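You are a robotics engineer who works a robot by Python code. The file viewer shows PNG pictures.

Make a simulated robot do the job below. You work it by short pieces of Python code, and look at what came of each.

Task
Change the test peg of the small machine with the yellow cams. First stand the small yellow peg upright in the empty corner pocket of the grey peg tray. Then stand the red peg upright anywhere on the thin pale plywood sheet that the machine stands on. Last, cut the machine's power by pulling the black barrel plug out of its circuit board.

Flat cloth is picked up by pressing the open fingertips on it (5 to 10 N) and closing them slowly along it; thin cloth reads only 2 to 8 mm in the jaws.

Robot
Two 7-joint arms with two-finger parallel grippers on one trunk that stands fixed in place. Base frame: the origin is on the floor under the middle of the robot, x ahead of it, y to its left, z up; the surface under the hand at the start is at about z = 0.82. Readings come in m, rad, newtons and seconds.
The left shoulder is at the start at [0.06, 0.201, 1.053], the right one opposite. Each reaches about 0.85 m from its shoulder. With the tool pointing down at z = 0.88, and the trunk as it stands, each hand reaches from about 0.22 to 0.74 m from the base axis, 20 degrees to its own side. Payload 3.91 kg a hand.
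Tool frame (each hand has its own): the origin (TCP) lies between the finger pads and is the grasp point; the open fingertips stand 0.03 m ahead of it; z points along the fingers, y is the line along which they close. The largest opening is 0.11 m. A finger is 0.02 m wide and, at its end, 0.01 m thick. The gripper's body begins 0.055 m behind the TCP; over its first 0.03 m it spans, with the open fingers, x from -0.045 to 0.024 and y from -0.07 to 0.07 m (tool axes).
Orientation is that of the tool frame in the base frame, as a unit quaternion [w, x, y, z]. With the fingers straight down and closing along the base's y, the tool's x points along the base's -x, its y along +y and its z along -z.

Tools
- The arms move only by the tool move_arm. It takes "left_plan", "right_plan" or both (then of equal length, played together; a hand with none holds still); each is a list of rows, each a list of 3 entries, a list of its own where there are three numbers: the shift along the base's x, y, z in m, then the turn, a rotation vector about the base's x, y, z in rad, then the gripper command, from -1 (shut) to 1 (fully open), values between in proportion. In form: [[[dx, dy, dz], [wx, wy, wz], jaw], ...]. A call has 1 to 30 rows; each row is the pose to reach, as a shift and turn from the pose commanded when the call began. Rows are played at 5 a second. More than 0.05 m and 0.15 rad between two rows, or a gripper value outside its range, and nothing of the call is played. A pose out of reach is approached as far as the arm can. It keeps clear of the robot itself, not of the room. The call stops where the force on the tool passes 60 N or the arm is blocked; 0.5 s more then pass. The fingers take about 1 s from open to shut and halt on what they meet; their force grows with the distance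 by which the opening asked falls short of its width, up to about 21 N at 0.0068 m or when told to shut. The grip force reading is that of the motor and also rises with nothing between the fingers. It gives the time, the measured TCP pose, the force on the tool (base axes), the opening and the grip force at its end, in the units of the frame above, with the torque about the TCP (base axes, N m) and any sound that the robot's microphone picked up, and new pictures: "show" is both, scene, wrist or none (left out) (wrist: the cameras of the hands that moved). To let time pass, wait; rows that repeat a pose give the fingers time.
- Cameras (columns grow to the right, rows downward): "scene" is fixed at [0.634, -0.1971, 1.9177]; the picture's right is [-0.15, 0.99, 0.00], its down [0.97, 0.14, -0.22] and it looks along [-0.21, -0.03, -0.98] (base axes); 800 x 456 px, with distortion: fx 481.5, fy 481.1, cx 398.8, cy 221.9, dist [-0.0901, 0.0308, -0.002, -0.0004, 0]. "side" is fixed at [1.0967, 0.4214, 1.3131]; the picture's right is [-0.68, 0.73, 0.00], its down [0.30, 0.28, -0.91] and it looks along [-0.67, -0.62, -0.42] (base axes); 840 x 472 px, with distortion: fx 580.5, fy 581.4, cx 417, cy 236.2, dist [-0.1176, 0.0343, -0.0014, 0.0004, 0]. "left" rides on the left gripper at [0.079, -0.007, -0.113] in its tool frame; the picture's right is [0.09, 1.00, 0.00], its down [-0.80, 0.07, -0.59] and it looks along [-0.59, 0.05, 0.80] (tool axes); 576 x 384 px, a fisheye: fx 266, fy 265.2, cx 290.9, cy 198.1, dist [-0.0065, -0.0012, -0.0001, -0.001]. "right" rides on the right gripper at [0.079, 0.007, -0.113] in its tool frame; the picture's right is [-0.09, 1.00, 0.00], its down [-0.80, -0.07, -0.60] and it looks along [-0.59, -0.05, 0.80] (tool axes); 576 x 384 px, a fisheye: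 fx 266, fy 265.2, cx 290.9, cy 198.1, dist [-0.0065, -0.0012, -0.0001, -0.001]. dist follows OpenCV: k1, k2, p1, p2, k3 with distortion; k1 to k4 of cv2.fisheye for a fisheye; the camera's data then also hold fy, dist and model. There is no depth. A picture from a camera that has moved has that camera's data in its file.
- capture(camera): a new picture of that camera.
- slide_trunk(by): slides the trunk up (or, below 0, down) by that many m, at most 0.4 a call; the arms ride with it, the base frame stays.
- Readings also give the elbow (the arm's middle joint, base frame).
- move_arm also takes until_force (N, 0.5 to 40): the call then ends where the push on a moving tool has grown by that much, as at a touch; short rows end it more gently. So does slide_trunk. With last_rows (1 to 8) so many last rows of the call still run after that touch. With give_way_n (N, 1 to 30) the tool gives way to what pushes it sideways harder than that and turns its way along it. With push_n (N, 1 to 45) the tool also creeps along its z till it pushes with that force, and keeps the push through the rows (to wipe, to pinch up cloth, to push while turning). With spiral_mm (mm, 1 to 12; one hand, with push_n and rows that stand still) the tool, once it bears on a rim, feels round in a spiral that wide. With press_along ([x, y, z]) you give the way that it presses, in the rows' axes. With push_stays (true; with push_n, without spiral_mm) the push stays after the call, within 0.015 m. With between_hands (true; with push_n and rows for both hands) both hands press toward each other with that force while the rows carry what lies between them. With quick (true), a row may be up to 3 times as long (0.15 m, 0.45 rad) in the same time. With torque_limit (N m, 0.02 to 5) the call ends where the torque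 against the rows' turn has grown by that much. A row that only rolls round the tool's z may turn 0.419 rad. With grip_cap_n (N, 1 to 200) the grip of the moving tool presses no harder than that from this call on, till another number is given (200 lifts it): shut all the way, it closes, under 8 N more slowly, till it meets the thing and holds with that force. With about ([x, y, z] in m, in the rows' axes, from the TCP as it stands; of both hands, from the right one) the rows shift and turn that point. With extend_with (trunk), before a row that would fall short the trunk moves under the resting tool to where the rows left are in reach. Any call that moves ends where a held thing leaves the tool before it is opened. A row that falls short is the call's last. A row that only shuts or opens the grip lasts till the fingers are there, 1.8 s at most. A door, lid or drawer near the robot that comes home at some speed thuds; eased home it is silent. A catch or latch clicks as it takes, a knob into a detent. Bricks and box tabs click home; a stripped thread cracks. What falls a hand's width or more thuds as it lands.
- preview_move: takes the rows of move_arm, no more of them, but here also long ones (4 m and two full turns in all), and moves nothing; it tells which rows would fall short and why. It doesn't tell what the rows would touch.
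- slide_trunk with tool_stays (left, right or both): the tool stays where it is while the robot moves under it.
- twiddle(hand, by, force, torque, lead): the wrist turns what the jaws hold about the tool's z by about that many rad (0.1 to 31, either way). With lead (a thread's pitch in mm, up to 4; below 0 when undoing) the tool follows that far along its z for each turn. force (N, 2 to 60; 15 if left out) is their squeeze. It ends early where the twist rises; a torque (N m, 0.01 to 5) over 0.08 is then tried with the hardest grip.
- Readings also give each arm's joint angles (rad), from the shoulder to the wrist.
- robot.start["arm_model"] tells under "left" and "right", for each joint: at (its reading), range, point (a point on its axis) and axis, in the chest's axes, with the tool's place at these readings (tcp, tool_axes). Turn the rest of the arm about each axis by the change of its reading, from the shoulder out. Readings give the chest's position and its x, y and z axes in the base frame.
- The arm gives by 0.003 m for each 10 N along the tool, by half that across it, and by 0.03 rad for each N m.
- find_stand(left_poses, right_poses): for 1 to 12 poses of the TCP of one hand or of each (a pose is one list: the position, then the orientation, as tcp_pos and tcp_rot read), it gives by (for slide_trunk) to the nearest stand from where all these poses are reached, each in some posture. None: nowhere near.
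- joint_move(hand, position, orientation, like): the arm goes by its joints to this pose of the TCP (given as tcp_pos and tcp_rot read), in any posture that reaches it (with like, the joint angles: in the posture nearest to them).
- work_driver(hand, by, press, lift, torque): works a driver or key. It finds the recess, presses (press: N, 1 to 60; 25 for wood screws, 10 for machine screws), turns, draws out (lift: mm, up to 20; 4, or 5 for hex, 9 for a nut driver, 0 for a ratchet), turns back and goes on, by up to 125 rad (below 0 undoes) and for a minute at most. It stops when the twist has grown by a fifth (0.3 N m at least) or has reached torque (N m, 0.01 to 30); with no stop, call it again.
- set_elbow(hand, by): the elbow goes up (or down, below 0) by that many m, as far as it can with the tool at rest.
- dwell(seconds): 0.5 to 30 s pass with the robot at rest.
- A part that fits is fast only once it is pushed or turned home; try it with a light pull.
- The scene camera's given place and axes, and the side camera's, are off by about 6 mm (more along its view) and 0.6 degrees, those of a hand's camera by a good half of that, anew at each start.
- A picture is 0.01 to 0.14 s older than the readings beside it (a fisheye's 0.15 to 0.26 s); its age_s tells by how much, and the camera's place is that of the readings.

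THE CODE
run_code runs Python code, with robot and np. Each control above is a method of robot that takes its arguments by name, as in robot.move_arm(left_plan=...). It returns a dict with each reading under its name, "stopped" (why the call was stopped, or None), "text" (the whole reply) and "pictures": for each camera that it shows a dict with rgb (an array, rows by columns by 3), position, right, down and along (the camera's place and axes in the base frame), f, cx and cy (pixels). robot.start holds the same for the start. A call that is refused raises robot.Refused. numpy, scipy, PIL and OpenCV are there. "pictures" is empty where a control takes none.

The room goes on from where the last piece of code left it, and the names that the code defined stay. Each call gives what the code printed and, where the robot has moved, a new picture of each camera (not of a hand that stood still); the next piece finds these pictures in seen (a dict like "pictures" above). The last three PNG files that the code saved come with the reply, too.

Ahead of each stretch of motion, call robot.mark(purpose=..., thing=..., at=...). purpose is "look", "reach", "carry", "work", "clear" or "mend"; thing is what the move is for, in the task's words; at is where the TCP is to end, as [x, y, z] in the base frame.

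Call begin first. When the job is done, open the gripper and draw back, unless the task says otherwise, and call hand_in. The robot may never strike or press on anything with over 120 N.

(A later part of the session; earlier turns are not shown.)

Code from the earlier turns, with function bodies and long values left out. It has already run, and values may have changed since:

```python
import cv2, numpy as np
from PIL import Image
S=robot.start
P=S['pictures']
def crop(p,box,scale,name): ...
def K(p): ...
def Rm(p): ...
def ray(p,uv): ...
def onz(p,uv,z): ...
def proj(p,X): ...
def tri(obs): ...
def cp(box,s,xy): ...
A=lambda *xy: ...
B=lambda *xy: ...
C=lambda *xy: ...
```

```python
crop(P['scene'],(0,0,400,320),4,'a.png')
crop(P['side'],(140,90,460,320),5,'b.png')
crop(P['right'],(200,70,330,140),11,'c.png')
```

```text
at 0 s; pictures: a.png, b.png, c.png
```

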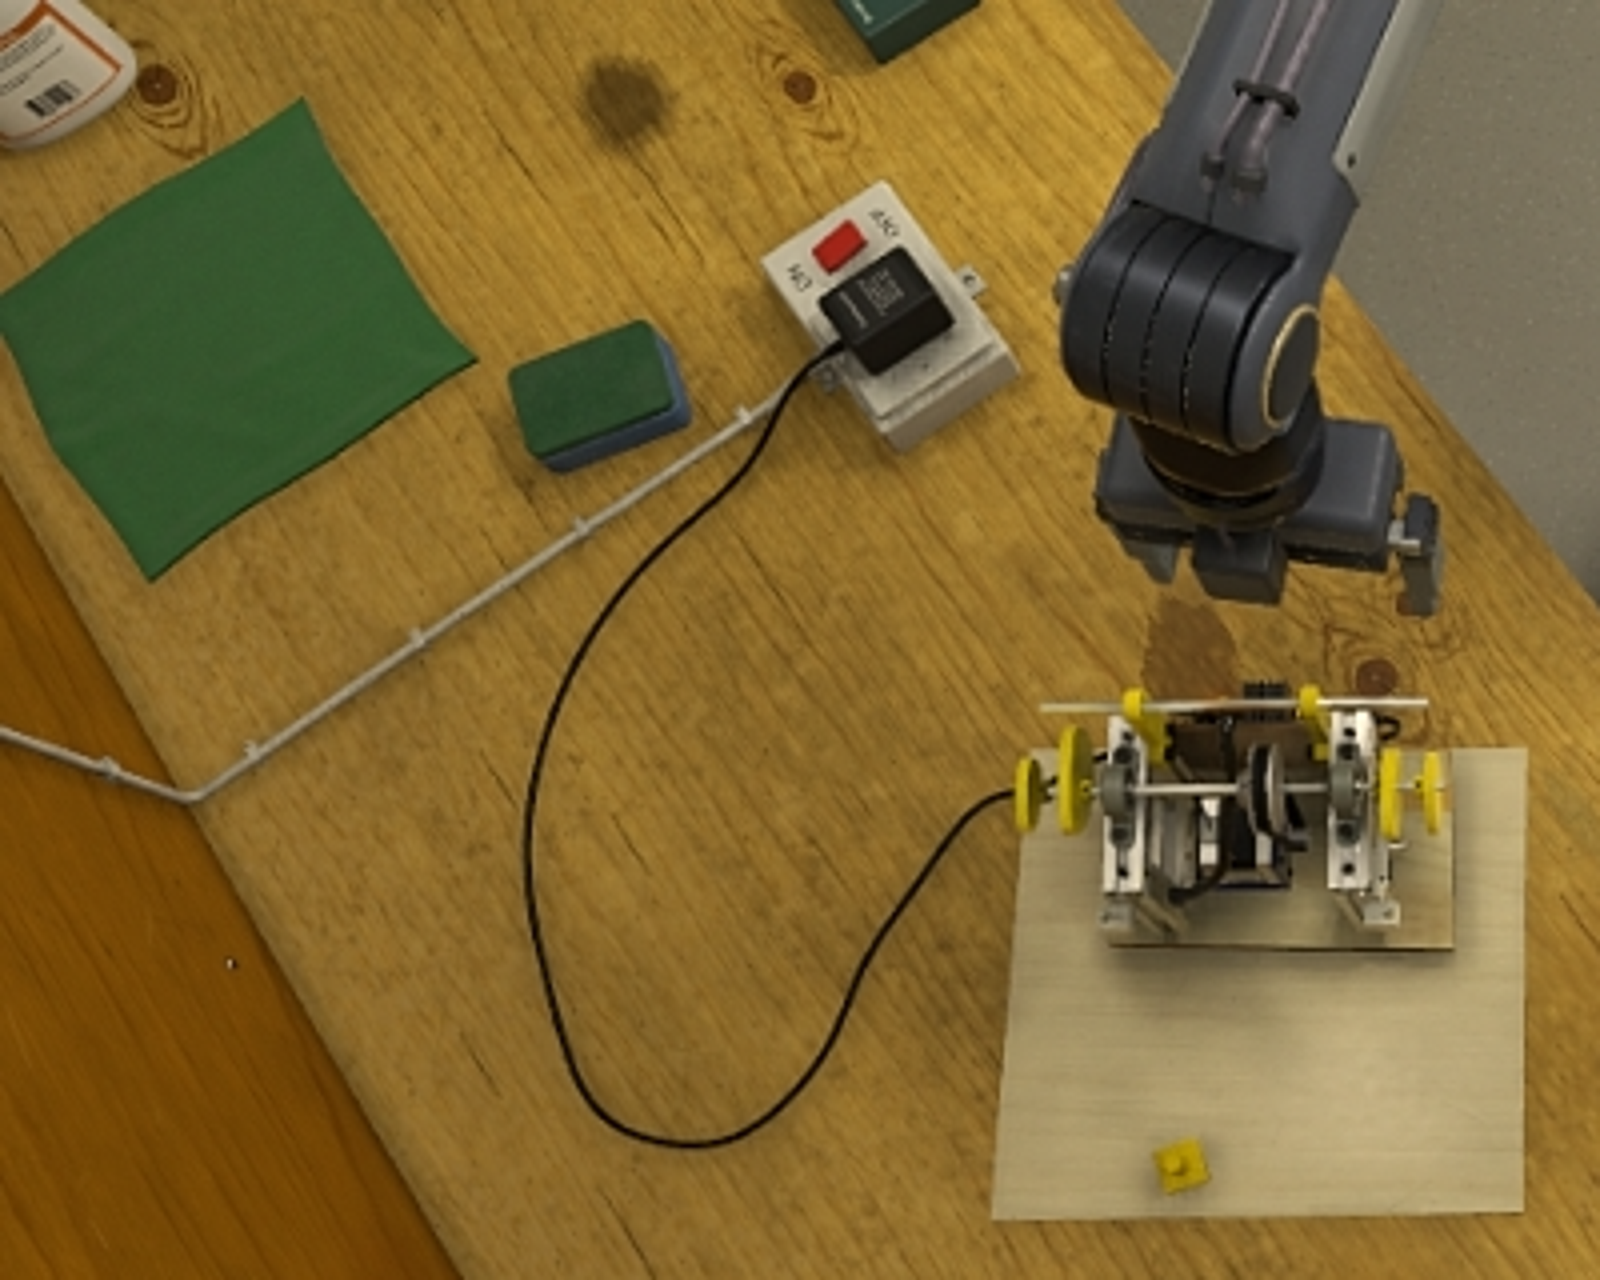

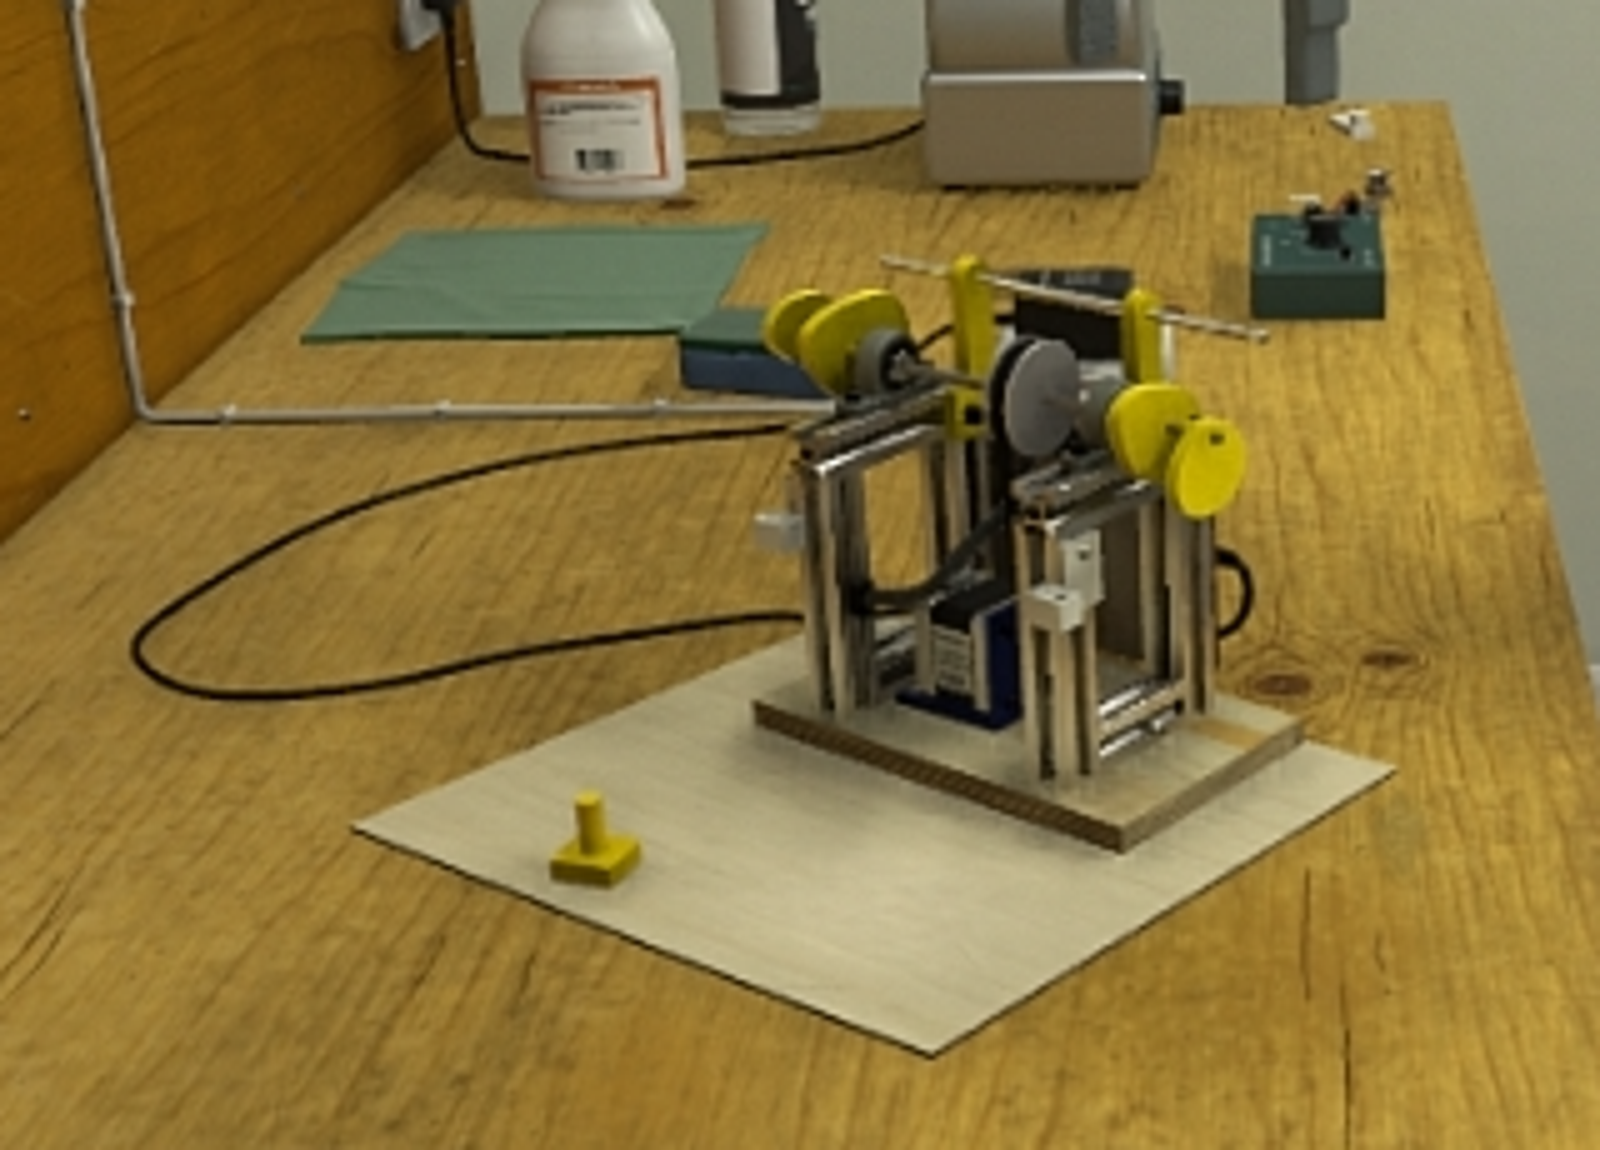

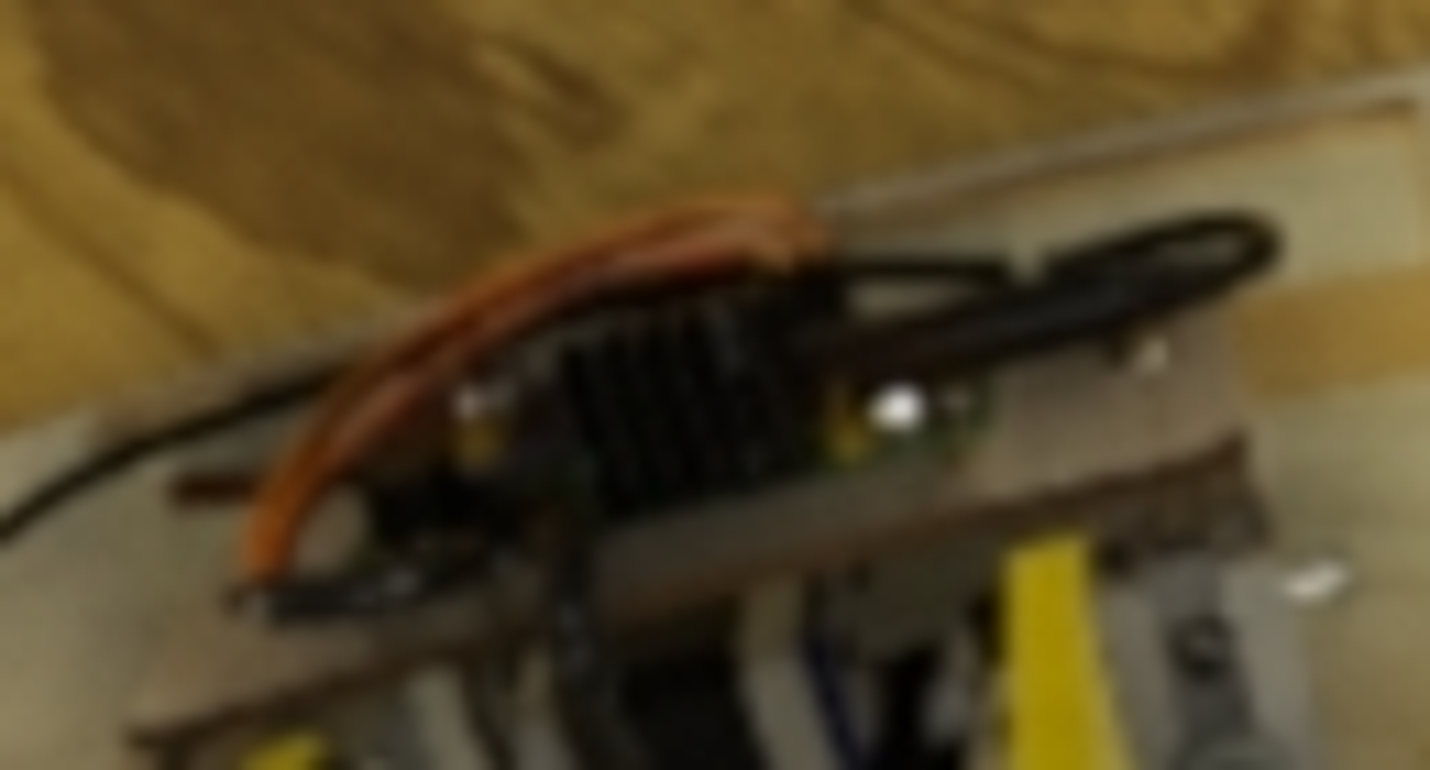

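```python
from scipy.spatial.transform import Rotation as Ro
from scipy.optimize import least_squares
PIC={k+'0':dict(v,cam=k) for k,v in P.items()}
OBS=[]
def add(pic,box,s,sig=0.5,**kw):
    for n,xy in kw.items(): OBS.append((n,pic,cp(box,s,xy),sig))
add('scene0',(230,150),6,s1=(108,929),s2=(905,917),s3=(912,222),s4=(163,222),ytop=(380,845),rod1=(180,162),rod2=(762,154),b2=(798,520),b3=(797,226),knot1=(683,115))
add('side0',(200,120),5,s1=(50,678),s2=(631,904),s3=(1097,618),ytop=(289,648),rod1=(582,110),rod2=(968,186),b2=(822,679),b3=(1003,570),knot1=(982,534),knot2=(1088,509))
add('right0',(150,60),5,s1=(410,866),s2=(1102,730),s3=(1027,60),s4=(153,287),ytop=(627,820),rod1=(142,600),rod2=(1038,385),b3=(895,101))
add('left0',(0,0),5,s1=(280,865),s2=(731,775),s3=(571,87),ytop=(352,812),b2=(527,443),b3=(462,143),knot1=(380,65))
add('scene0',(445,290),10,t1=(390,88),t2=(850,678),t3=(558,913),t4=(103,313),wtop=(245,336),rtop=(595,778),otop=(620,517),gtop=(365,480),btop=(478,628),p1=(384,133),p2=(465,228),p3=(370,310),p4=(290,210))
add('side0',(375,325),9,t1=(665,155),t2=(762,858),t3=(137,870),t4=(143,160),wtop=(281,115),rtop=(297,620),otop=(574,431),gtop=(285,270),btop=(291,437),p1=(620,179),p2=(635,287),p3=(447,291),p4=(441,182))
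add('left0',(220,130),9,t1=(396,95),t2=(915,628),t3=(620,826),t4=(98,347),wtop=(226,424),rtop=(628,787),otop=(658,575),gtop=(370,555),btop=(503,678),p1=(393,148),p2=(490,243),p3=(387,327),p4=(285,232))
add('right0',(420,160),6,sig=0.8,t1=(296,145),otop=(376,353),rtop=(324,452))
add('scene0',(0,0),4,clip1=(252,748),clip2=(417,636),clip3=(580,525),nail=(231,963),cl1=(151,581),clip0=(108,765),cl2=(303,97))
add('side0',(140,90),5,clip1=(228,412),clip2=(443,408),clip3=(660,405),nail=(23,413),cl1=(302,340),clip0=(123,300),cl2=(769,224))
add('right0',(0,0),4,sig=0.8,clip1=(170,722),clip2=(177,590),clip3=(201,424),nail=(268,917),cl1=(52,625),clip0=(113,823))
add('right0',(0,0),1,sig=0.8,knot1=(291,54.5),knot2=(296.5,21))
CAMS=['scene','side','left','right']
OFF={c:np.zeros(6) for c in CAMS}
def corr(p,off=None):
    o=(off or OFF)[p['cam']]; R=Rm(p); u,_,vt=np.linalg.svd(R); R=u@vt
    R2=R@Ro.from_rotvec(o[3:]).as_matrix()
    q=dict(p); q['position']=p['position']+R@o[:3]; q['right'],q['down'],q['along']=R2.T; return q
PTS={}
EXTRA=[]
def ba(verbose=True):
    global OFF,PTS,COV
    names=sorted({o[0] for o in OBS if sum(q[0]==o[0] for q in OBS)>1})
    X0=[tri([(corr(PIC[o[1]]),o[2]) for o in OBS if o[0]==n])[0] for n in names]
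    x0=np.concatenate([OFF[c] for c in CAMS]+X0)
    ix={n:i for i,n in enumerate(names)}
    grp={}
    for o in OBS:
        if o[0] in ix: grp.setdefault(o[1],[]).append(o)
    def f(x,det=False):
        off={c:x[6*i:6*i+6] for i,c in enumerate(CAMS)}; X=x[24:].reshape(-1,3); r=[];D=[]
        for pic,os in grp.items():
            u=proj(corr(PIC[pic],off),X[[ix[o[0]] for o in os]])-np.array([o[2] for o in os])
            r.append((u/np.array([o[3] for o in os])[:,None]).ravel()); D+=[(o[0],pic,e) for o,e in zip(os,u)]
        for c in CAMS:
            s=np.array([.004,.004,.006,.007,.007,.007])*(1 if c in('scene','side') else .55); r.append(off[c]/s)
        pts={n:X[ix[n]] for n in names}
        for e in EXTRA: r.append(np.atleast_1d(e(pts,off)))
        return D if det else np.concatenate(r)
    s=least_squares(f,x0,loss='soft_l1',f_scale=2,x_scale=0.003)
    OFF={c:s.x[6*i:6*i+6] for i,c in enumerate(CAMS)}; PTS={n:s.x[24+3*i:27+3*i] for n,i in ix.items()}
    sd=np.sqrt(np.diag(np.linalg.inv(s.jac.T@s.jac)))
    if verbose:
        for c in CAMS: print(c,OFF[c])
        for n,i in ix.items(): print(n,PTS[n],sd[24+3*i:27+3*i])
        print([(n,p,e.round(1)) for n,p,e in f(s.x,True) if np.linalg.norm(e)>1.0], s.cost)
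EXTRA.append(lambda p,o: np.array([p['s1'][2]-p['s2'][2],p['s3'][2]-p['s2'][2],p['s4'][2]-p['s2'][2],p['t1'][2]-p['t3'][2],p['t2'][2]-p['t3'][2],p['t4'][2]-p['t3'][2]]+[p['p%d'%i][2]-p['t3'][2] for i in (1,2,3,4)]+[p[n+'top'][2]-p['wtop'][2] for n in 'rogb'])/0.0003)
ba()
```

```text
scene [-0.0018  0.0014  0.008  -0.0099 -0.0006  0.0021]
side [ 0.0022 -0.0006  0.0025  0.0009 -0.0036 -0.0053]
left [ 0.0023  0.0013  0.0053 -0.0024  0.0037 -0.0008]
right [-0.0023 -0.0001 -0.0068 -0.0038 -0.0033  0.0025]
b2 [ 0.455  -0.3095  0.8337] [0.0024 0.0023 0.0032]
b3 [ 0.3403 -0.3284  0.8341] [0.0024 0.0022 0.0032]
btop [0.6688 0.0079 0.8527] [0.0026 0.0022 0.0029]
cl1 [ 0.3455 -1.1535  0.8254] [0.0036 0.0068 0.0046]
cl2 [ 0.0043 -1.1566  0.8276] [0.0052 0.0077 0.0054]
clip0 [ 0.4746 -1.0887  0.8896] [0.0034 0.006  0.0041]
clip1 [ 0.4412 -1.0539  0.826 ] [0.0034 0.0059 0.0043]
clip2 [ 0.3573 -0.9684  0.827 ] [0.0033 0.0054 0.0042]
clip3 [ 0.273  -0.8845  0.8268] [0.0033 0.005  0.0042]
gtop [ 0.6409 -0.02    0.8527] [0.0025 0.0021 0.0029]
knot1 [ 0.2989 -0.3814  0.8211] [0.0026 0.0025 0.0034]
knot2 [ 0.247  -0.3683  0.8206] [0.0028 0.0025 0.0036]
nail [ 0.574  -0.9944  0.8712] [0.0033 0.0054 0.0039]
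otop [0.6407 0.0363 0.8527] [0.0025 0.0022 0.0029]
p1 [ 0.5642 -0.0205  0.829 ] [0.0024 0.0021 0.003 ]
p2 [ 0.5833 -0.0007  0.8289] [0.0024 0.0021 0.003 ]
p3 [ 0.604  -0.0202  0.8289] [0.0025 0.0021 0.003 ]
p4 [ 0.584  -0.0404  0.8289] [0.0024 0.0021 0.003 ]
rod1 [ 0.3941 -0.5146  1.0002] [0.0024 0.0027 0.0029]
rod2 [ 0.3632 -0.3227  1.0002] [0.0022 0.0021 0.0028]
rtop [0.6964 0.0359 0.8526] [0.0026 0.0022 0.0029]
s1 [ 0.6455 -0.5429  0.8229] [0.0028 0.003  0.0032]
s2 [ 0.5955 -0.2479  0.8229] [0.0025 0.0021 0.0031]
s3 [ 0.33   -0.2858  0.823 ] [0.0024 0.0022 0.0031]
s4 [ 0.3735 -0.5767  0.823 ] [0.0027 0.0031 0.0032]
t1 [ 0.5537 -0.0202  0.8289] [0.0024 0.0021 0.003 ]
t2 [0.6685 0.0948 0.8288] [0.0026 0.0023 0.003 ]
t3 [0.7276 0.0364 0.8289] [0.0027 0.0023 0.003 ]
t4 [ 0.6125 -0.0784  0.829 ] [0.0025 0.0021 0.003 ]
wtop [ 0.613  -0.0485  0.8526] [0.0025 0.0021 0.0029]
ytop [ 0.5992 -0.4398  0.8521] [0.0026 0.0026 0.0032]
[] 24.23914448707514
at 0 s; pictures: none, as the robot has not moved
```

```python
c=lambda n:corr(PIC[n])
A=lambda *xy:(c('scene0'),cp((230,150),6,xy))
B=lambda *xy:(c('side0'),cp((200,120),5,xy))
C=lambda *xy:(c('right0'),cp((150,60),5,xy))
C2=lambda *xy:(c('right0'),cp((200,70),11,xy))
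L=lambda *xy:(c('left0'),cp((0,0),5,xy))
U=PTS['rod2']-PTS['rod1'];U[2]=0;U/=np.linalg.norm(U);V=np.array([U[1],-U[0],0]);O=PTS['b3']*[1,1,0]
print(U,V,np.degrees(np.arctan2(V[1],V[0])))
M=lambda X:np.array([(X-O)@V,(X-O)@U,X[2]])
W=lambda v,u,z:O+V*v+U*u+np.array([0,0,z])
for n in ['rod1','rod2','b2','ytop','s1','s2','s3','s4']: print(n,M(PTS[n]))
for n,ob in dict(loop=[A(716,192),B(946,440),C2(1265,240),L(333,192)],brR=[A(292,475),B(477,369)],brL=[A(692,468),B(755,443),L(322,535)],frR=[A(305,432),B(512,285)],frL=[A(642,428),B(735,340)],hs=[A(488,124),C2(565,350)],hs2=[A(555,124),C2(770,305)],panel=[C2(1243,445),L(187,275)],shaft=[A(787,277),B(917,288),C(1045,470),L(225,397)]).items():
    X,e=tri(ob);print(n,X,M(X),np.round(e,4))
for z in (0.88,0.89,0.9,0.91):
    print(z,M(onz(*C2(930,338),z)),M(onz(*C2(1140,290),z)),M(onz(*B(920,408),z)),M(onz(*A(690,178),z)))
cs=np.array([onz(*A(*xy),0.831) for xy in [(350,827),(415,805),(438,868),(373,892)]]);print(cs)
for i in range(4):
    d=cs[(i+1)%4]-cs[i];print(np.linalg.norm(d),np.degrees(np.arctan2(d[1],d[0]))%90)
def pegwire(x,y,z0,yaw,w=0.026,h=0.008,r=0.0047,H=0.030,R=None):
    R=Ro.from_euler('z',yaw,degrees=True).as_matrix() if R is None else R
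    sq=np.array([[1,1],[1,-1],[-1,-1],[-1,1],[1,1]])*w/2; t=np.linspace(0,2*np.pi,25); ci=np.c_[np.cos(t),np.sin(t)]*r
    Ls=[np.c_[sq,[0]*5],np.c_[sq,[h]*5],np.c_[ci,[h]*25],np.c_[ci,[H]*25]]
    return [l@R.T+[x,y,z0] for l in Ls]
def over(p,box,s,lines,name,gain=1.0):
    im=Image.fromarray(p['rgb']).crop(box); im=np.array(im.resize((im.width*s,im.height*s),Image.BICUBIC))
    if gain!=1: im=(255*(im/255.)**(1/gain)).astype(np.uint8)
    for l in lines:
        u=(proj(p,l)-box[:2]+.5)*s-.5
        if len(u)==1: cv2.circle(im,tuple(u[0].round().astype(int)),3,(255,0,255),-1)
        else: cv2.polylines(im,[(u*16).round().astype(np.int32)],False,(0,255,255),1,cv2.LINE_AA,4)
    Image.fromarray(im).save(name)
y=PTS['ytop']
over(c('side0'),(240,238,280,275),24,pegwire(y[0],y[1],0.823,28),'a.png')
over(c('scene0'),(280,276,310,306),30,pegwire(y[0],y[1],0.823,28),'b.png')
crop(P['side'],(330,0,610,180),5,'c.png')
```

```text
[-0.159   0.9873  0.    ] [0.9873 0.159  0.    ] 9.15141750572992
rod1 [ 0.0234 -0.1923  1.0002]
rod2 [0.0234 0.002  1.0002]
b2 [0.1162 0.0005 0.8337]
ytop [ 0.2378 -0.1511  0.8521]
s1 [ 0.2671 -0.2603  0.8229]
s2 [0.2647 0.0389 0.8229]
s3 [-0.0034  0.0437  0.823 ]
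s4 [-0.0068 -0.2504  0.823 ]
loop [ 0.3459 -0.3533  0.8825] [ 0.0015 -0.0254  0.8825] [0.001  0.0027 0.0008 0.0037]
brR [ 0.4793 -0.4795  0.9192] [ 0.1132 -0.1712  0.9192] [0.0001 0.0001]
brL [ 0.4565 -0.3397  0.919 ] [ 0.1129 -0.0296  0.919 ] [0.0007 0.0007 0.0012]
frR [ 0.4688 -0.4677  0.9539] [ 0.1047 -0.1579  0.9539] [0.0007 0.0007]
frL [ 0.4514 -0.3544  0.9546] [ 0.1056 -0.0433  0.9546] [0. 0.]
hs [ 0.3418 -0.4343  0.9171] [-0.0154 -0.1047  0.9171] [0.0006 0.0006]
hs2 [ 0.3389 -0.4104  0.9188] [-0.0145 -0.0807  0.9188] [0.0001 0.0001]
panel [ 0.3569 -0.362   0.9394] [ 0.011  -0.0357  0.9394] [0.0035 0.0035]
shaft [ 0.3976 -0.3131  0.9711] [0.059  0.006  0.9711] [0.0015 0.0007 0.0005 0.0009]
0.88 [ 0.0039 -0.0685  0.88  ] [ 0.0042 -0.0421  0.88  ] [-0.0317 -0.064   0.88  ] [-0.0053 -0.0363  0.88  ]
0.89 [ 0.0013 -0.0675  0.89  ] [ 0.0016 -0.0418  0.89  ] [-0.011  -0.0481  0.89  ] [-0.0022 -0.0352  0.89  ]
0.9 [-0.0013 -0.0665  0.9   ] [-0.0011 -0.0416  0.9   ] [ 0.0097 -0.0323  0.9   ] [ 0.0008 -0.034   0.9   ]
0.91 [-0.0039 -0.0656  0.91  ] [-0.0037 -0.0414  0.91  ] [ 0.0303 -0.0165  0.91  ] [ 0.0039 -0.0329  0.91  ]
[[ 0.5941 -0.457   0.831 ]
 [ 0.5823 -0.4343  0.831 ]
 [ 0.6041 -0.4215  0.831 ]
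 [ 0.6165 -0.444   0.831 ]]
0.025554859183477736 27.397708977463054
0.02524435526207146 30.404944538171172
0.025672657786879435 28.950708389652192
0.025933886670505002 30.085210623270598
at 0 s; pictures: a.png, b.png, c.png
```

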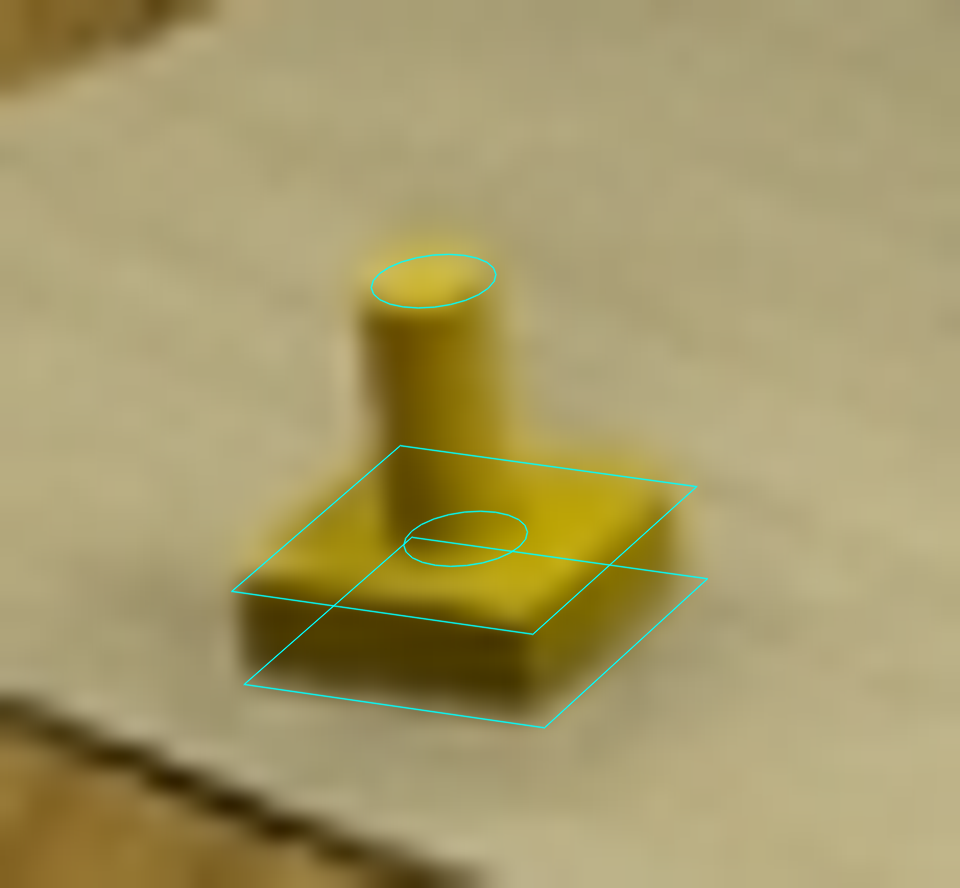

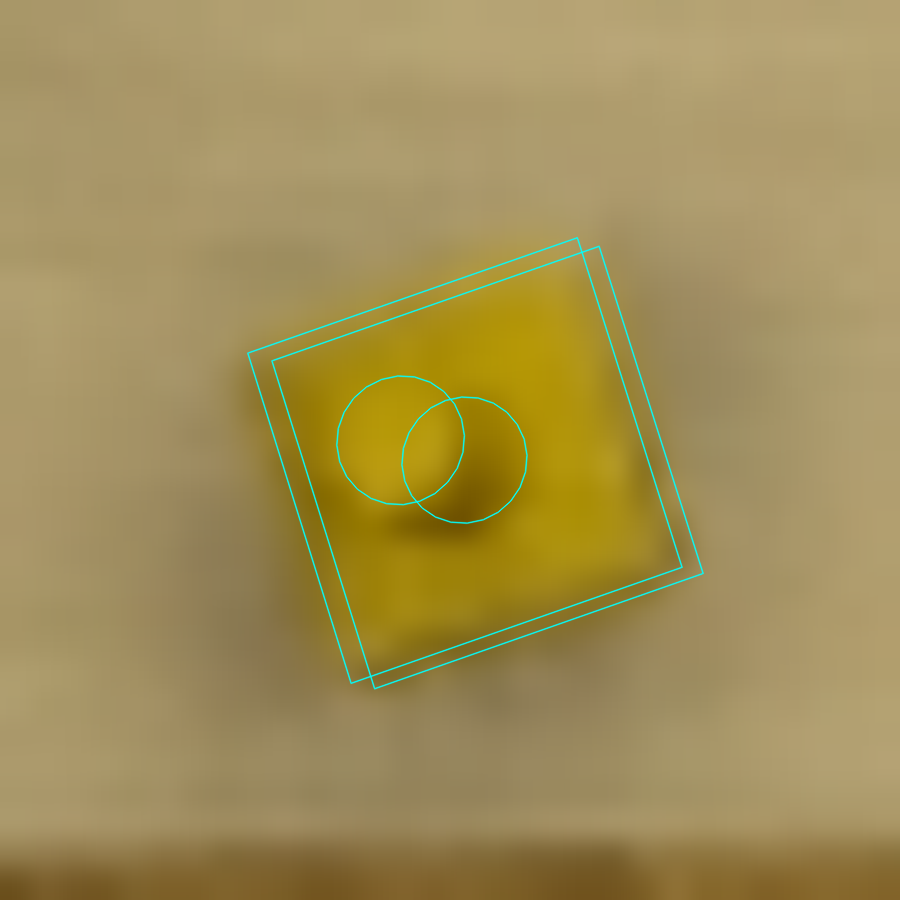

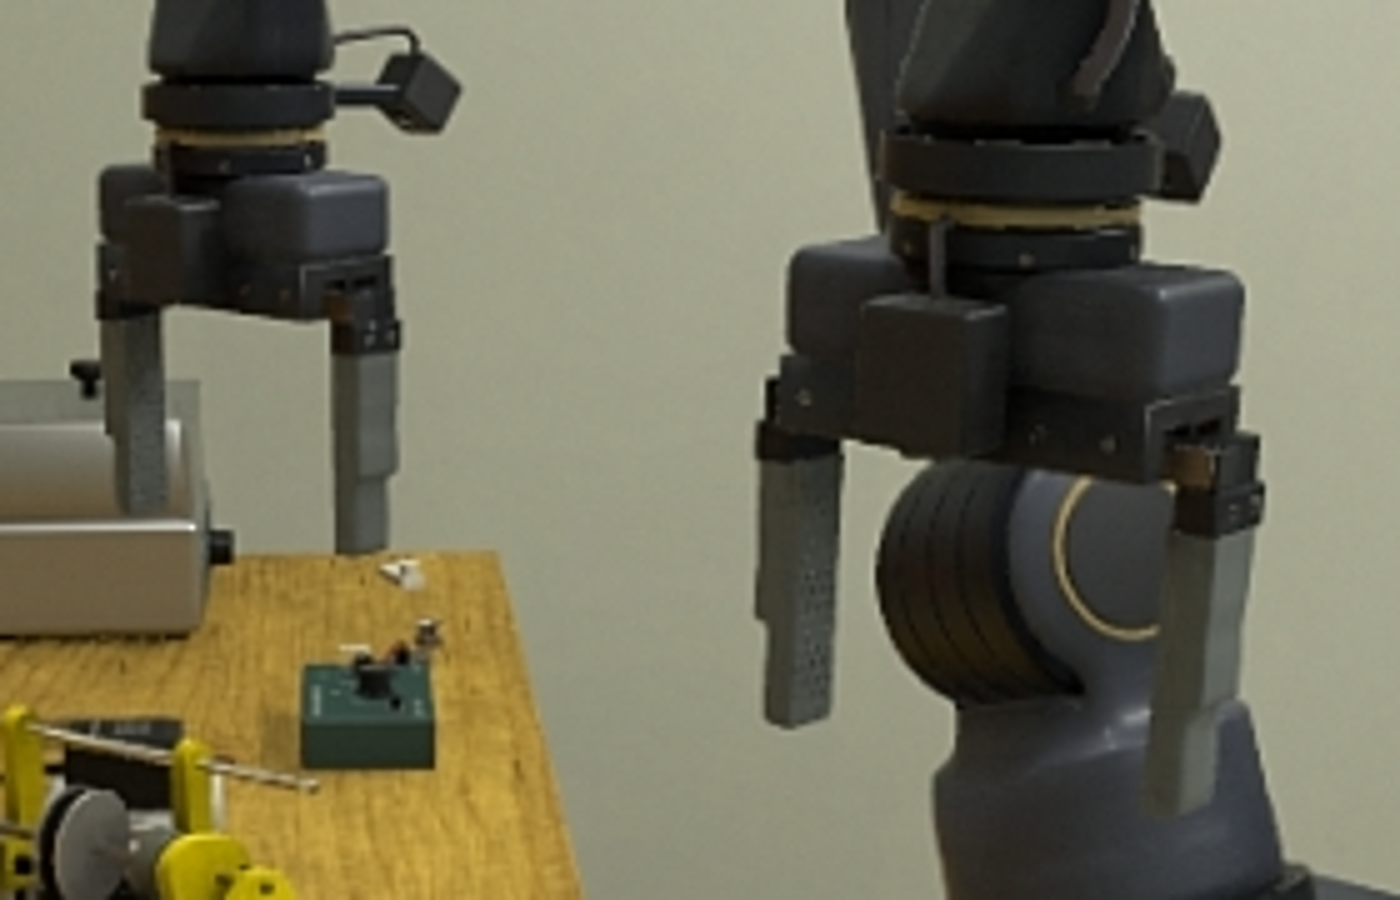

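```python
def Rq(q): return Ro.from_quat([q[1],q[2],q[3],q[0]])
def qR(R): q=R.as_quat(); return [q[3],q[0],q[1],q[2]]
def boxl(lo,hi):
    x0,y0,z0=lo;x1,y1,z1=hi
    a=np.array([[x0,y0],[x1,y0],[x1,y1],[x0,y1],[x0,y0]])
    return [np.c_[a,[z0]*5],np.c_[a,[z1]*5]]+[np.array([[*a[i],z0],[*a[i],z1]]) for i in range(4)]
def fingers(r,h):
    R=Rq(r[h+'_tcp_rot']).as_matrix();t=np.array(r[h+'_tcp_pos']);o=r[h+'_opening']/2
    Ls=boxl((-.01,o,0.0),(.01,o+.01,.03))+boxl((-.01,-o-.01,0.0),(.01,-o,.03))
    return [l@R.T+t for l in Ls]
over(c('side0'),(340,70,590,175),6,fingers(S,'left')+fingers(S,'right'),'a.png',1.3)
over(c('right0'),(130,130,470,250),5,fingers(S,'right'),'b.png',1.3)
over(c('left0'),(110,120,470,250),5,fingers(S,'left'),'c.png',1.3)
```

```text
at 0 s; pictures: a.png, b.png, c.png
```

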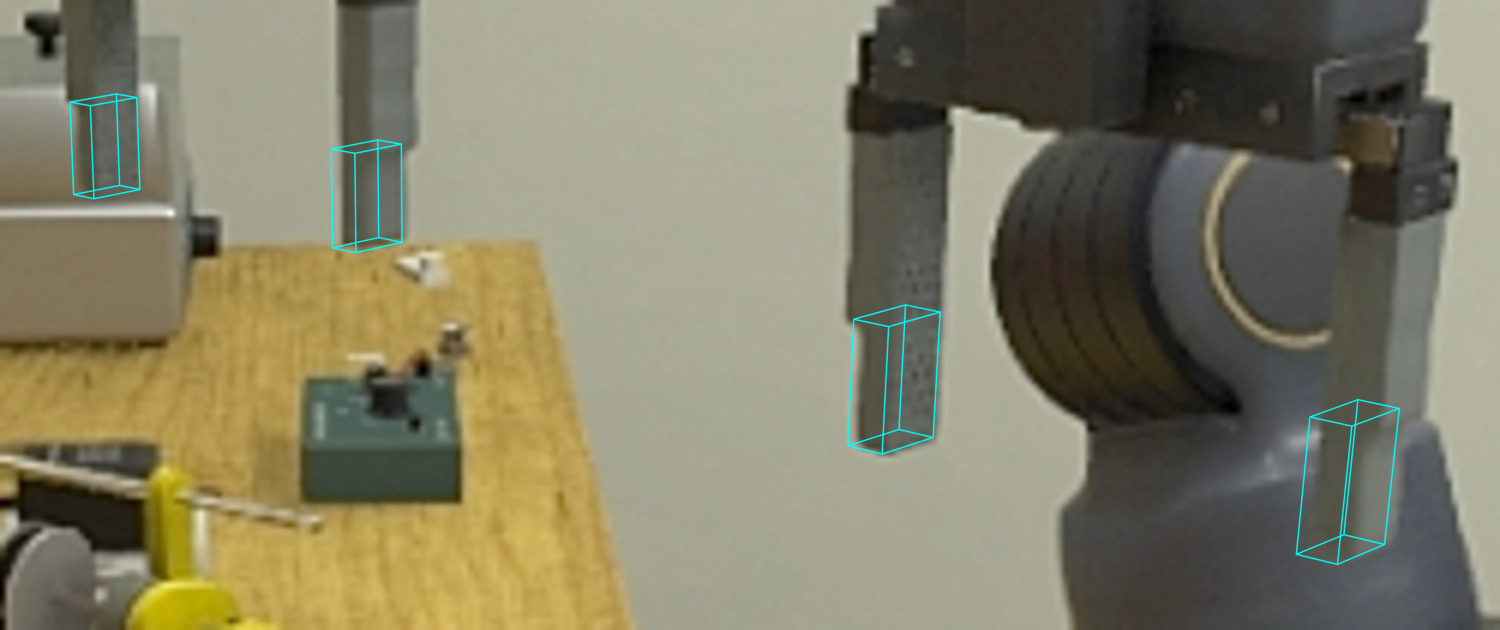

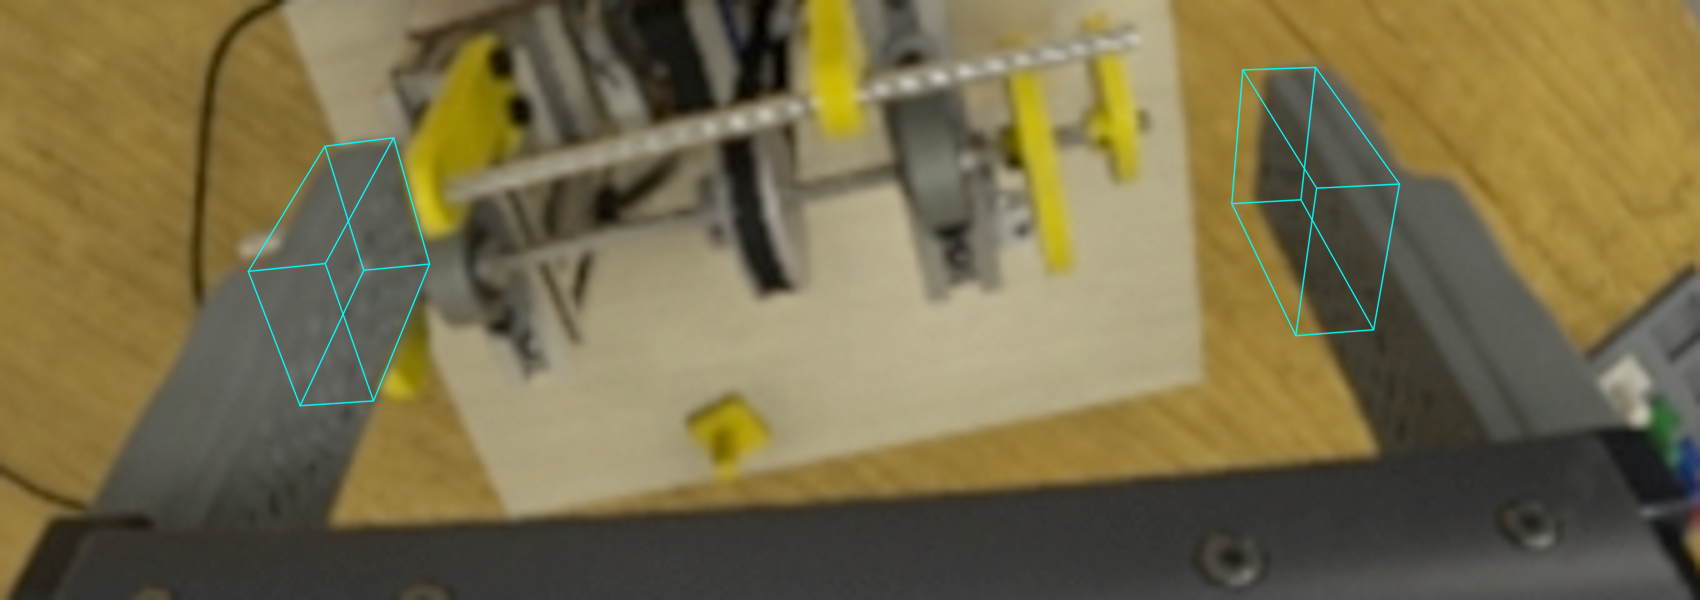

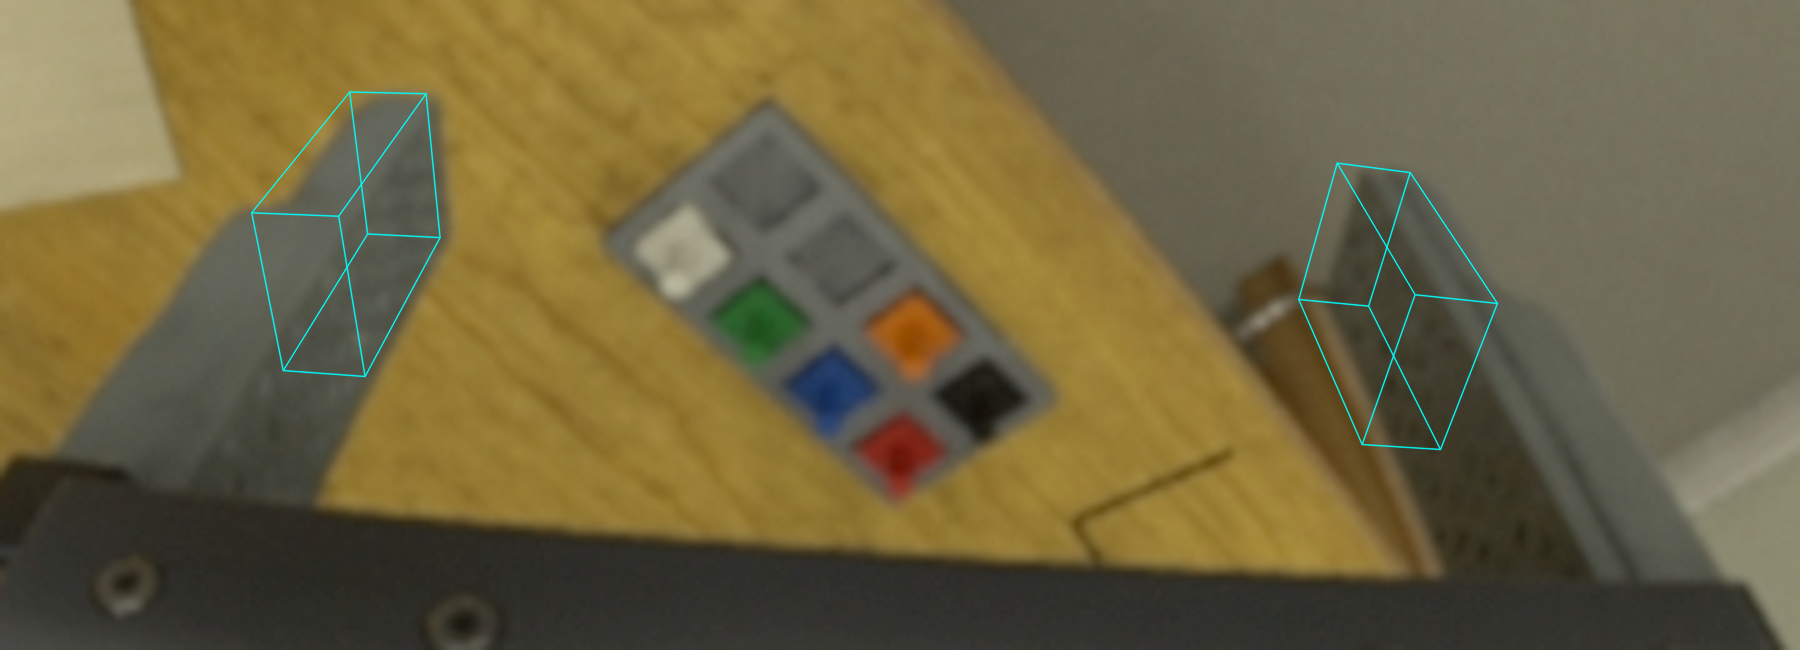

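```python
KN=[]
def tw(r,h,x): return Rq(r[h+'_tcp_rot']).apply(x)+np.array(r[h+'_tcp_pos'])
def kn(pic,box,s,X,xy,sig): KN.append((pic,np.array(X),cp(box,s,xy),sig))
for x,xy in [((.01,-.055,.03),(406,141)),((.01,.055,.03),(1266,73)),((-.01,.055,.03),(1256,207))]: kn('right0',(130,130),5,tw(S,'right',x),xy,0.8)
for x,xy in [((.01,-.055,.03),(441,98)),((-.01,-.055,.03),(450,238)),((.01,.055,.03),(1359,168)),((-.01,.055,.03),(1324,302))]: kn('left0',(110,120),5,tw(S,'left',x),xy,0.8)
for h,sg,d in [('left',-1,(6,1)),('left',1,(11,0)),('right',-1,(4,-1)),('right',1,(8,-1))]:
    X=tw(S,h,(0,sg*.06,.03)); KN.append(('side0',X,proj(c('side0'),X)[0]+np.array(d)/6,0.5))
EXTRA.append(lambda p,o: np.concatenate([(proj(corr(PIC[k[0]],o),k[1])[0]-k[2])/k[3] for k in KN]))
ba()
R0=Ro.from_matrix(np.diag([-1.,1,-1]))
def ori(yaw,tilt=0): return Ro.from_euler('z',yaw,degrees=True)*Ro.from_euler('y',-tilt,degrees=True)*R0
print(ori(0,20).apply([0,0,1]))
CMD={h:[np.array(S[h+'_tcp_pos']),Rq(S[h+'_tcp_rot']),1.0] for h in('left','right')}
jaw=lambda w:w/0.055-1
from scipy.interpolate import PchipInterpolator
def path(h,wps,step=0.04,rstep=0.12,n=None,ease=True):
    p0,r0,j0=CMD[h]
    Y=np.array([np.r_[0,0,0,0,0,0,j0]]+[np.r_[np.array(p)-p0,(r*r0.inv()).as_rotvec(),j] for p,r,j in wps])
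    d=np.diff(Y,axis=0); s=np.r_[0,np.cumsum(np.maximum(np.maximum(np.linalg.norm(d[:,:3],axis=1)/step,np.linalg.norm(d[:,3:6],axis=1)/rstep),1e-3))]
    n=n or int(np.ceil(s[-1]))+(1 if ease else 0)
    w=np.ones(n)
    if ease and n>3: w[0]=w[-1]=0.5
    t=np.cumsum(w)/w.sum()*s[-1]; Z=PchipInterpolator(s,Y)(np.minimum(t,s[-1]))
    return [[z[:3].tolist(),z[3:6].tolist(),float(np.clip(z[6],-1,1))] for z in Z]
LAST=S
def go(left=None,right=None,**kw):
    global LAST
    a={}
    if left is not None:a['left_plan']=left
    if right is not None:a['right_plan']=right
    r=robot.move_arm(**a,**kw); LAST=r
    for h,pl in(('left',left),('right',right)):
        if pl is None: continue
        if r['stopped'] is None: CMD[h]=[CMD[h][0]+pl[-1][0],Ro.from_rotvec(pl[-1][1])*CMD[h][1],pl[-1][2]]
        else: CMD[h]=[np.array(r[h+'_tcp_pos']),Rq(r[h+'_tcp_rot']),pl[-1][2]]
    print(r['text']); print('stopped:',r['stopped']); return r
y=PTS['ytop']
pr=path('right',[((0.47,-0.41,1.10),ori(-30),0.3),((0.585,-0.435,1.03),ori(-58),jaw(.04)),((y[0],y[1],0.91),ori(-61),jaw(.035))])
print(len(pr)); print(robot.preview_move(right_plan=pr)['text'])
```

```text
scene [-0.0033  0.0008  0.0099 -0.0102 -0.0018  0.0018]
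side [ 0.0007 -0.0018  0.0042 -0.0002 -0.004  -0.005 ]
left [ 0.0001  0.0008  0.007  -0.0012  0.0022 -0.0012]
right [-0.0048 -0.0008 -0.0054 -0.0044 -0.0035  0.0024]
b2 [ 0.4551 -0.3121  0.8328] [0.0009 0.0011 0.0013]
b3 [ 0.3405 -0.3311  0.8331] [0.0008 0.0008 0.0012]
btop [0.6684 0.005  0.8518] [0.0012 0.0008 0.001 ]
cl1 [ 0.3456 -1.1567  0.8239] [0.0021 0.0041 0.0026]
cl2 [ 0.004  -1.1604  0.8256] [0.0037 0.0051 0.0034]
clip0 [ 0.4748 -1.0916  0.8884] [0.0017 0.0034 0.0022]
clip1 [ 0.4414 -1.0569  0.8247] [0.0018 0.0034 0.0024]
clip2 [ 0.3575 -0.9713  0.8257] [0.0017 0.0031 0.0023]
clip3 [ 0.2731 -0.8874  0.8254] [0.0018 0.0028 0.0022]
gtop [ 0.6406 -0.0228  0.8518] [0.0012 0.0008 0.001 ]
knot1 [ 0.299  -0.3841  0.8201] [0.001  0.001  0.0014]
knot2 [ 0.2472 -0.371   0.8196] [0.0013 0.0011 0.0016]
nail [ 0.5742 -0.9972  0.8701] [0.0015 0.003  0.0021]
otop [0.6403 0.0334 0.8518] [0.0012 0.0008 0.001 ]
p1 [ 0.564  -0.0232  0.8281] [0.001  0.0008 0.001 ]
p2 [ 0.583  -0.0035  0.828 ] [0.0011 0.0008 0.001 ]
p3 [ 0.6037 -0.023   0.828 ] [0.0011 0.0008 0.001 ]
p4 [ 0.5838 -0.0431  0.8281] [0.0011 0.0008 0.001 ]
rod1 [ 0.3941 -0.517   0.9991] [0.0008 0.0009 0.001 ]
rod2 [ 0.3631 -0.3254  0.9992] [0.0006 0.0006 0.0009]
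rtop [0.6959 0.033  0.8517] [0.0013 0.0009 0.001 ]
s1 [ 0.6455 -0.5456  0.8219] [0.0011 0.0014 0.001 ]
s2 [ 0.5954 -0.2507  0.8219] [0.001  0.0009 0.001 ]
s3 [ 0.3301 -0.2886  0.822 ] [0.0008 0.0008 0.001 ]
s4 [ 0.3736 -0.5792  0.822 ] [0.0012 0.0013 0.001 ]
t1 [ 0.5536 -0.023   0.828 ] [0.001  0.0008 0.001 ]
t2 [0.668  0.0919 0.8279] [0.0013 0.0009 0.001 ]
t3 [0.7272 0.0335 0.828 ] [0.0014 0.0009 0.001 ]
t4 [ 0.6123 -0.0812  0.8281] [0.0011 0.0009 0.001 ]
wtop [ 0.6128 -0.0513  0.8517] [0.0011 0.0008 0.001 ]
ytop [ 0.5991 -0.4425  0.8512] [0.001  0.0011 0.0013]
[] 28.76254755611501
[ 0.342   0.     -0.9397]
13
every row is in reach
at 0 s; pictures: scene, side
```

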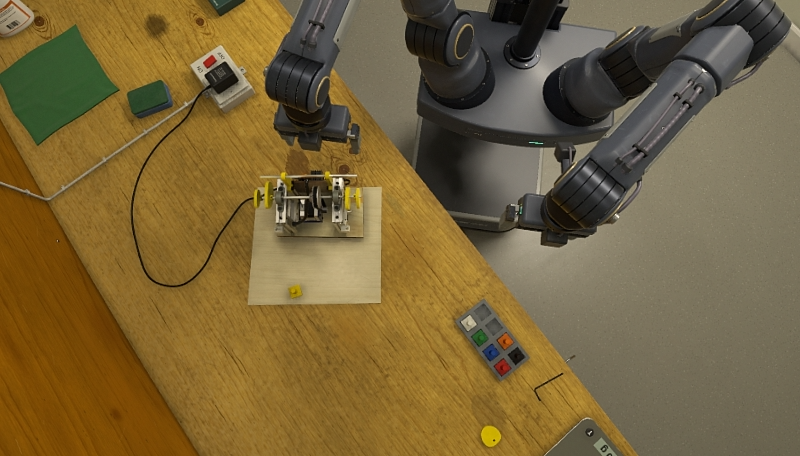

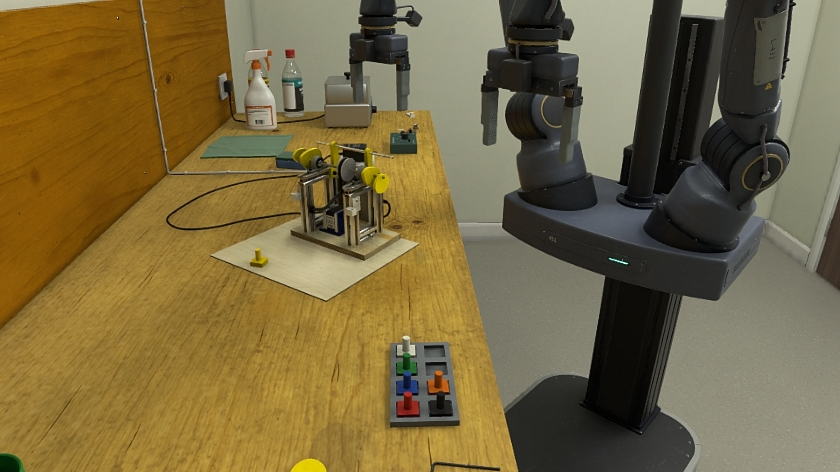

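```python
robot.mark(purpose="reach",thing="small yellow peg",at=[float(y[0]),float(y[1]),0.864])
pr=path('right',[((0.47,-0.41,1.10),ori(-30),0.3),((0.585,-0.438,1.03),ori(-58),jaw(.04)),((y[0],y[1],0.90),ori(-61),jaw(.032))])
r=go(right=pr)
```

```text
time: 3.1
left_tcp_pos: [0.4443, 0.011, 1.1249]
left_tcp_rot: [-0.001, 0.0, 1.0, 0.0]
left_ft_force: [0.0, -0.4, 0.0]
left_ft_torque: [0.03, 0.03, -0.03]
left_opening: 0.1101
left_finger_force: 0.1
left_joint angles: [-0.695, 0.538, -0.119, 1.344, -0.232, 1.464, 0.635]
left_elbow: [0.1923, 0.1935, 1.3653]
right_tcp_pos: [0.5984, -0.4413, 0.8992]
right_tcp_rot: [0.0, 0.507, 0.862, 0.001]
right_ft_force: [-0.7, 0.1, -0.3]
right_ft_torque: [-0.02, -0.01, 0.01]
right_opening: 0.034
right_finger_force: 0.1
right_joint angles: [0.356, 0.927, -0.028, 0.876, -0.323, 1.222, 0.785]
right_elbow: [0.3101, -0.3598, 1.2131]
right joints allow a turn about the tool's z of: [2.443, -4.014]
trunk travel left (down, up): [-0.497, 0.093]
chest position: [0.0034, -0.0011, 1.0543]
chest axes: [[1.0, 0.0, -0.0024], [0.0, 1.0, 0.001], [0.0024, -0.001, 1.0]]
stopped: None
at 3 s; pictures: scene, right, side
```

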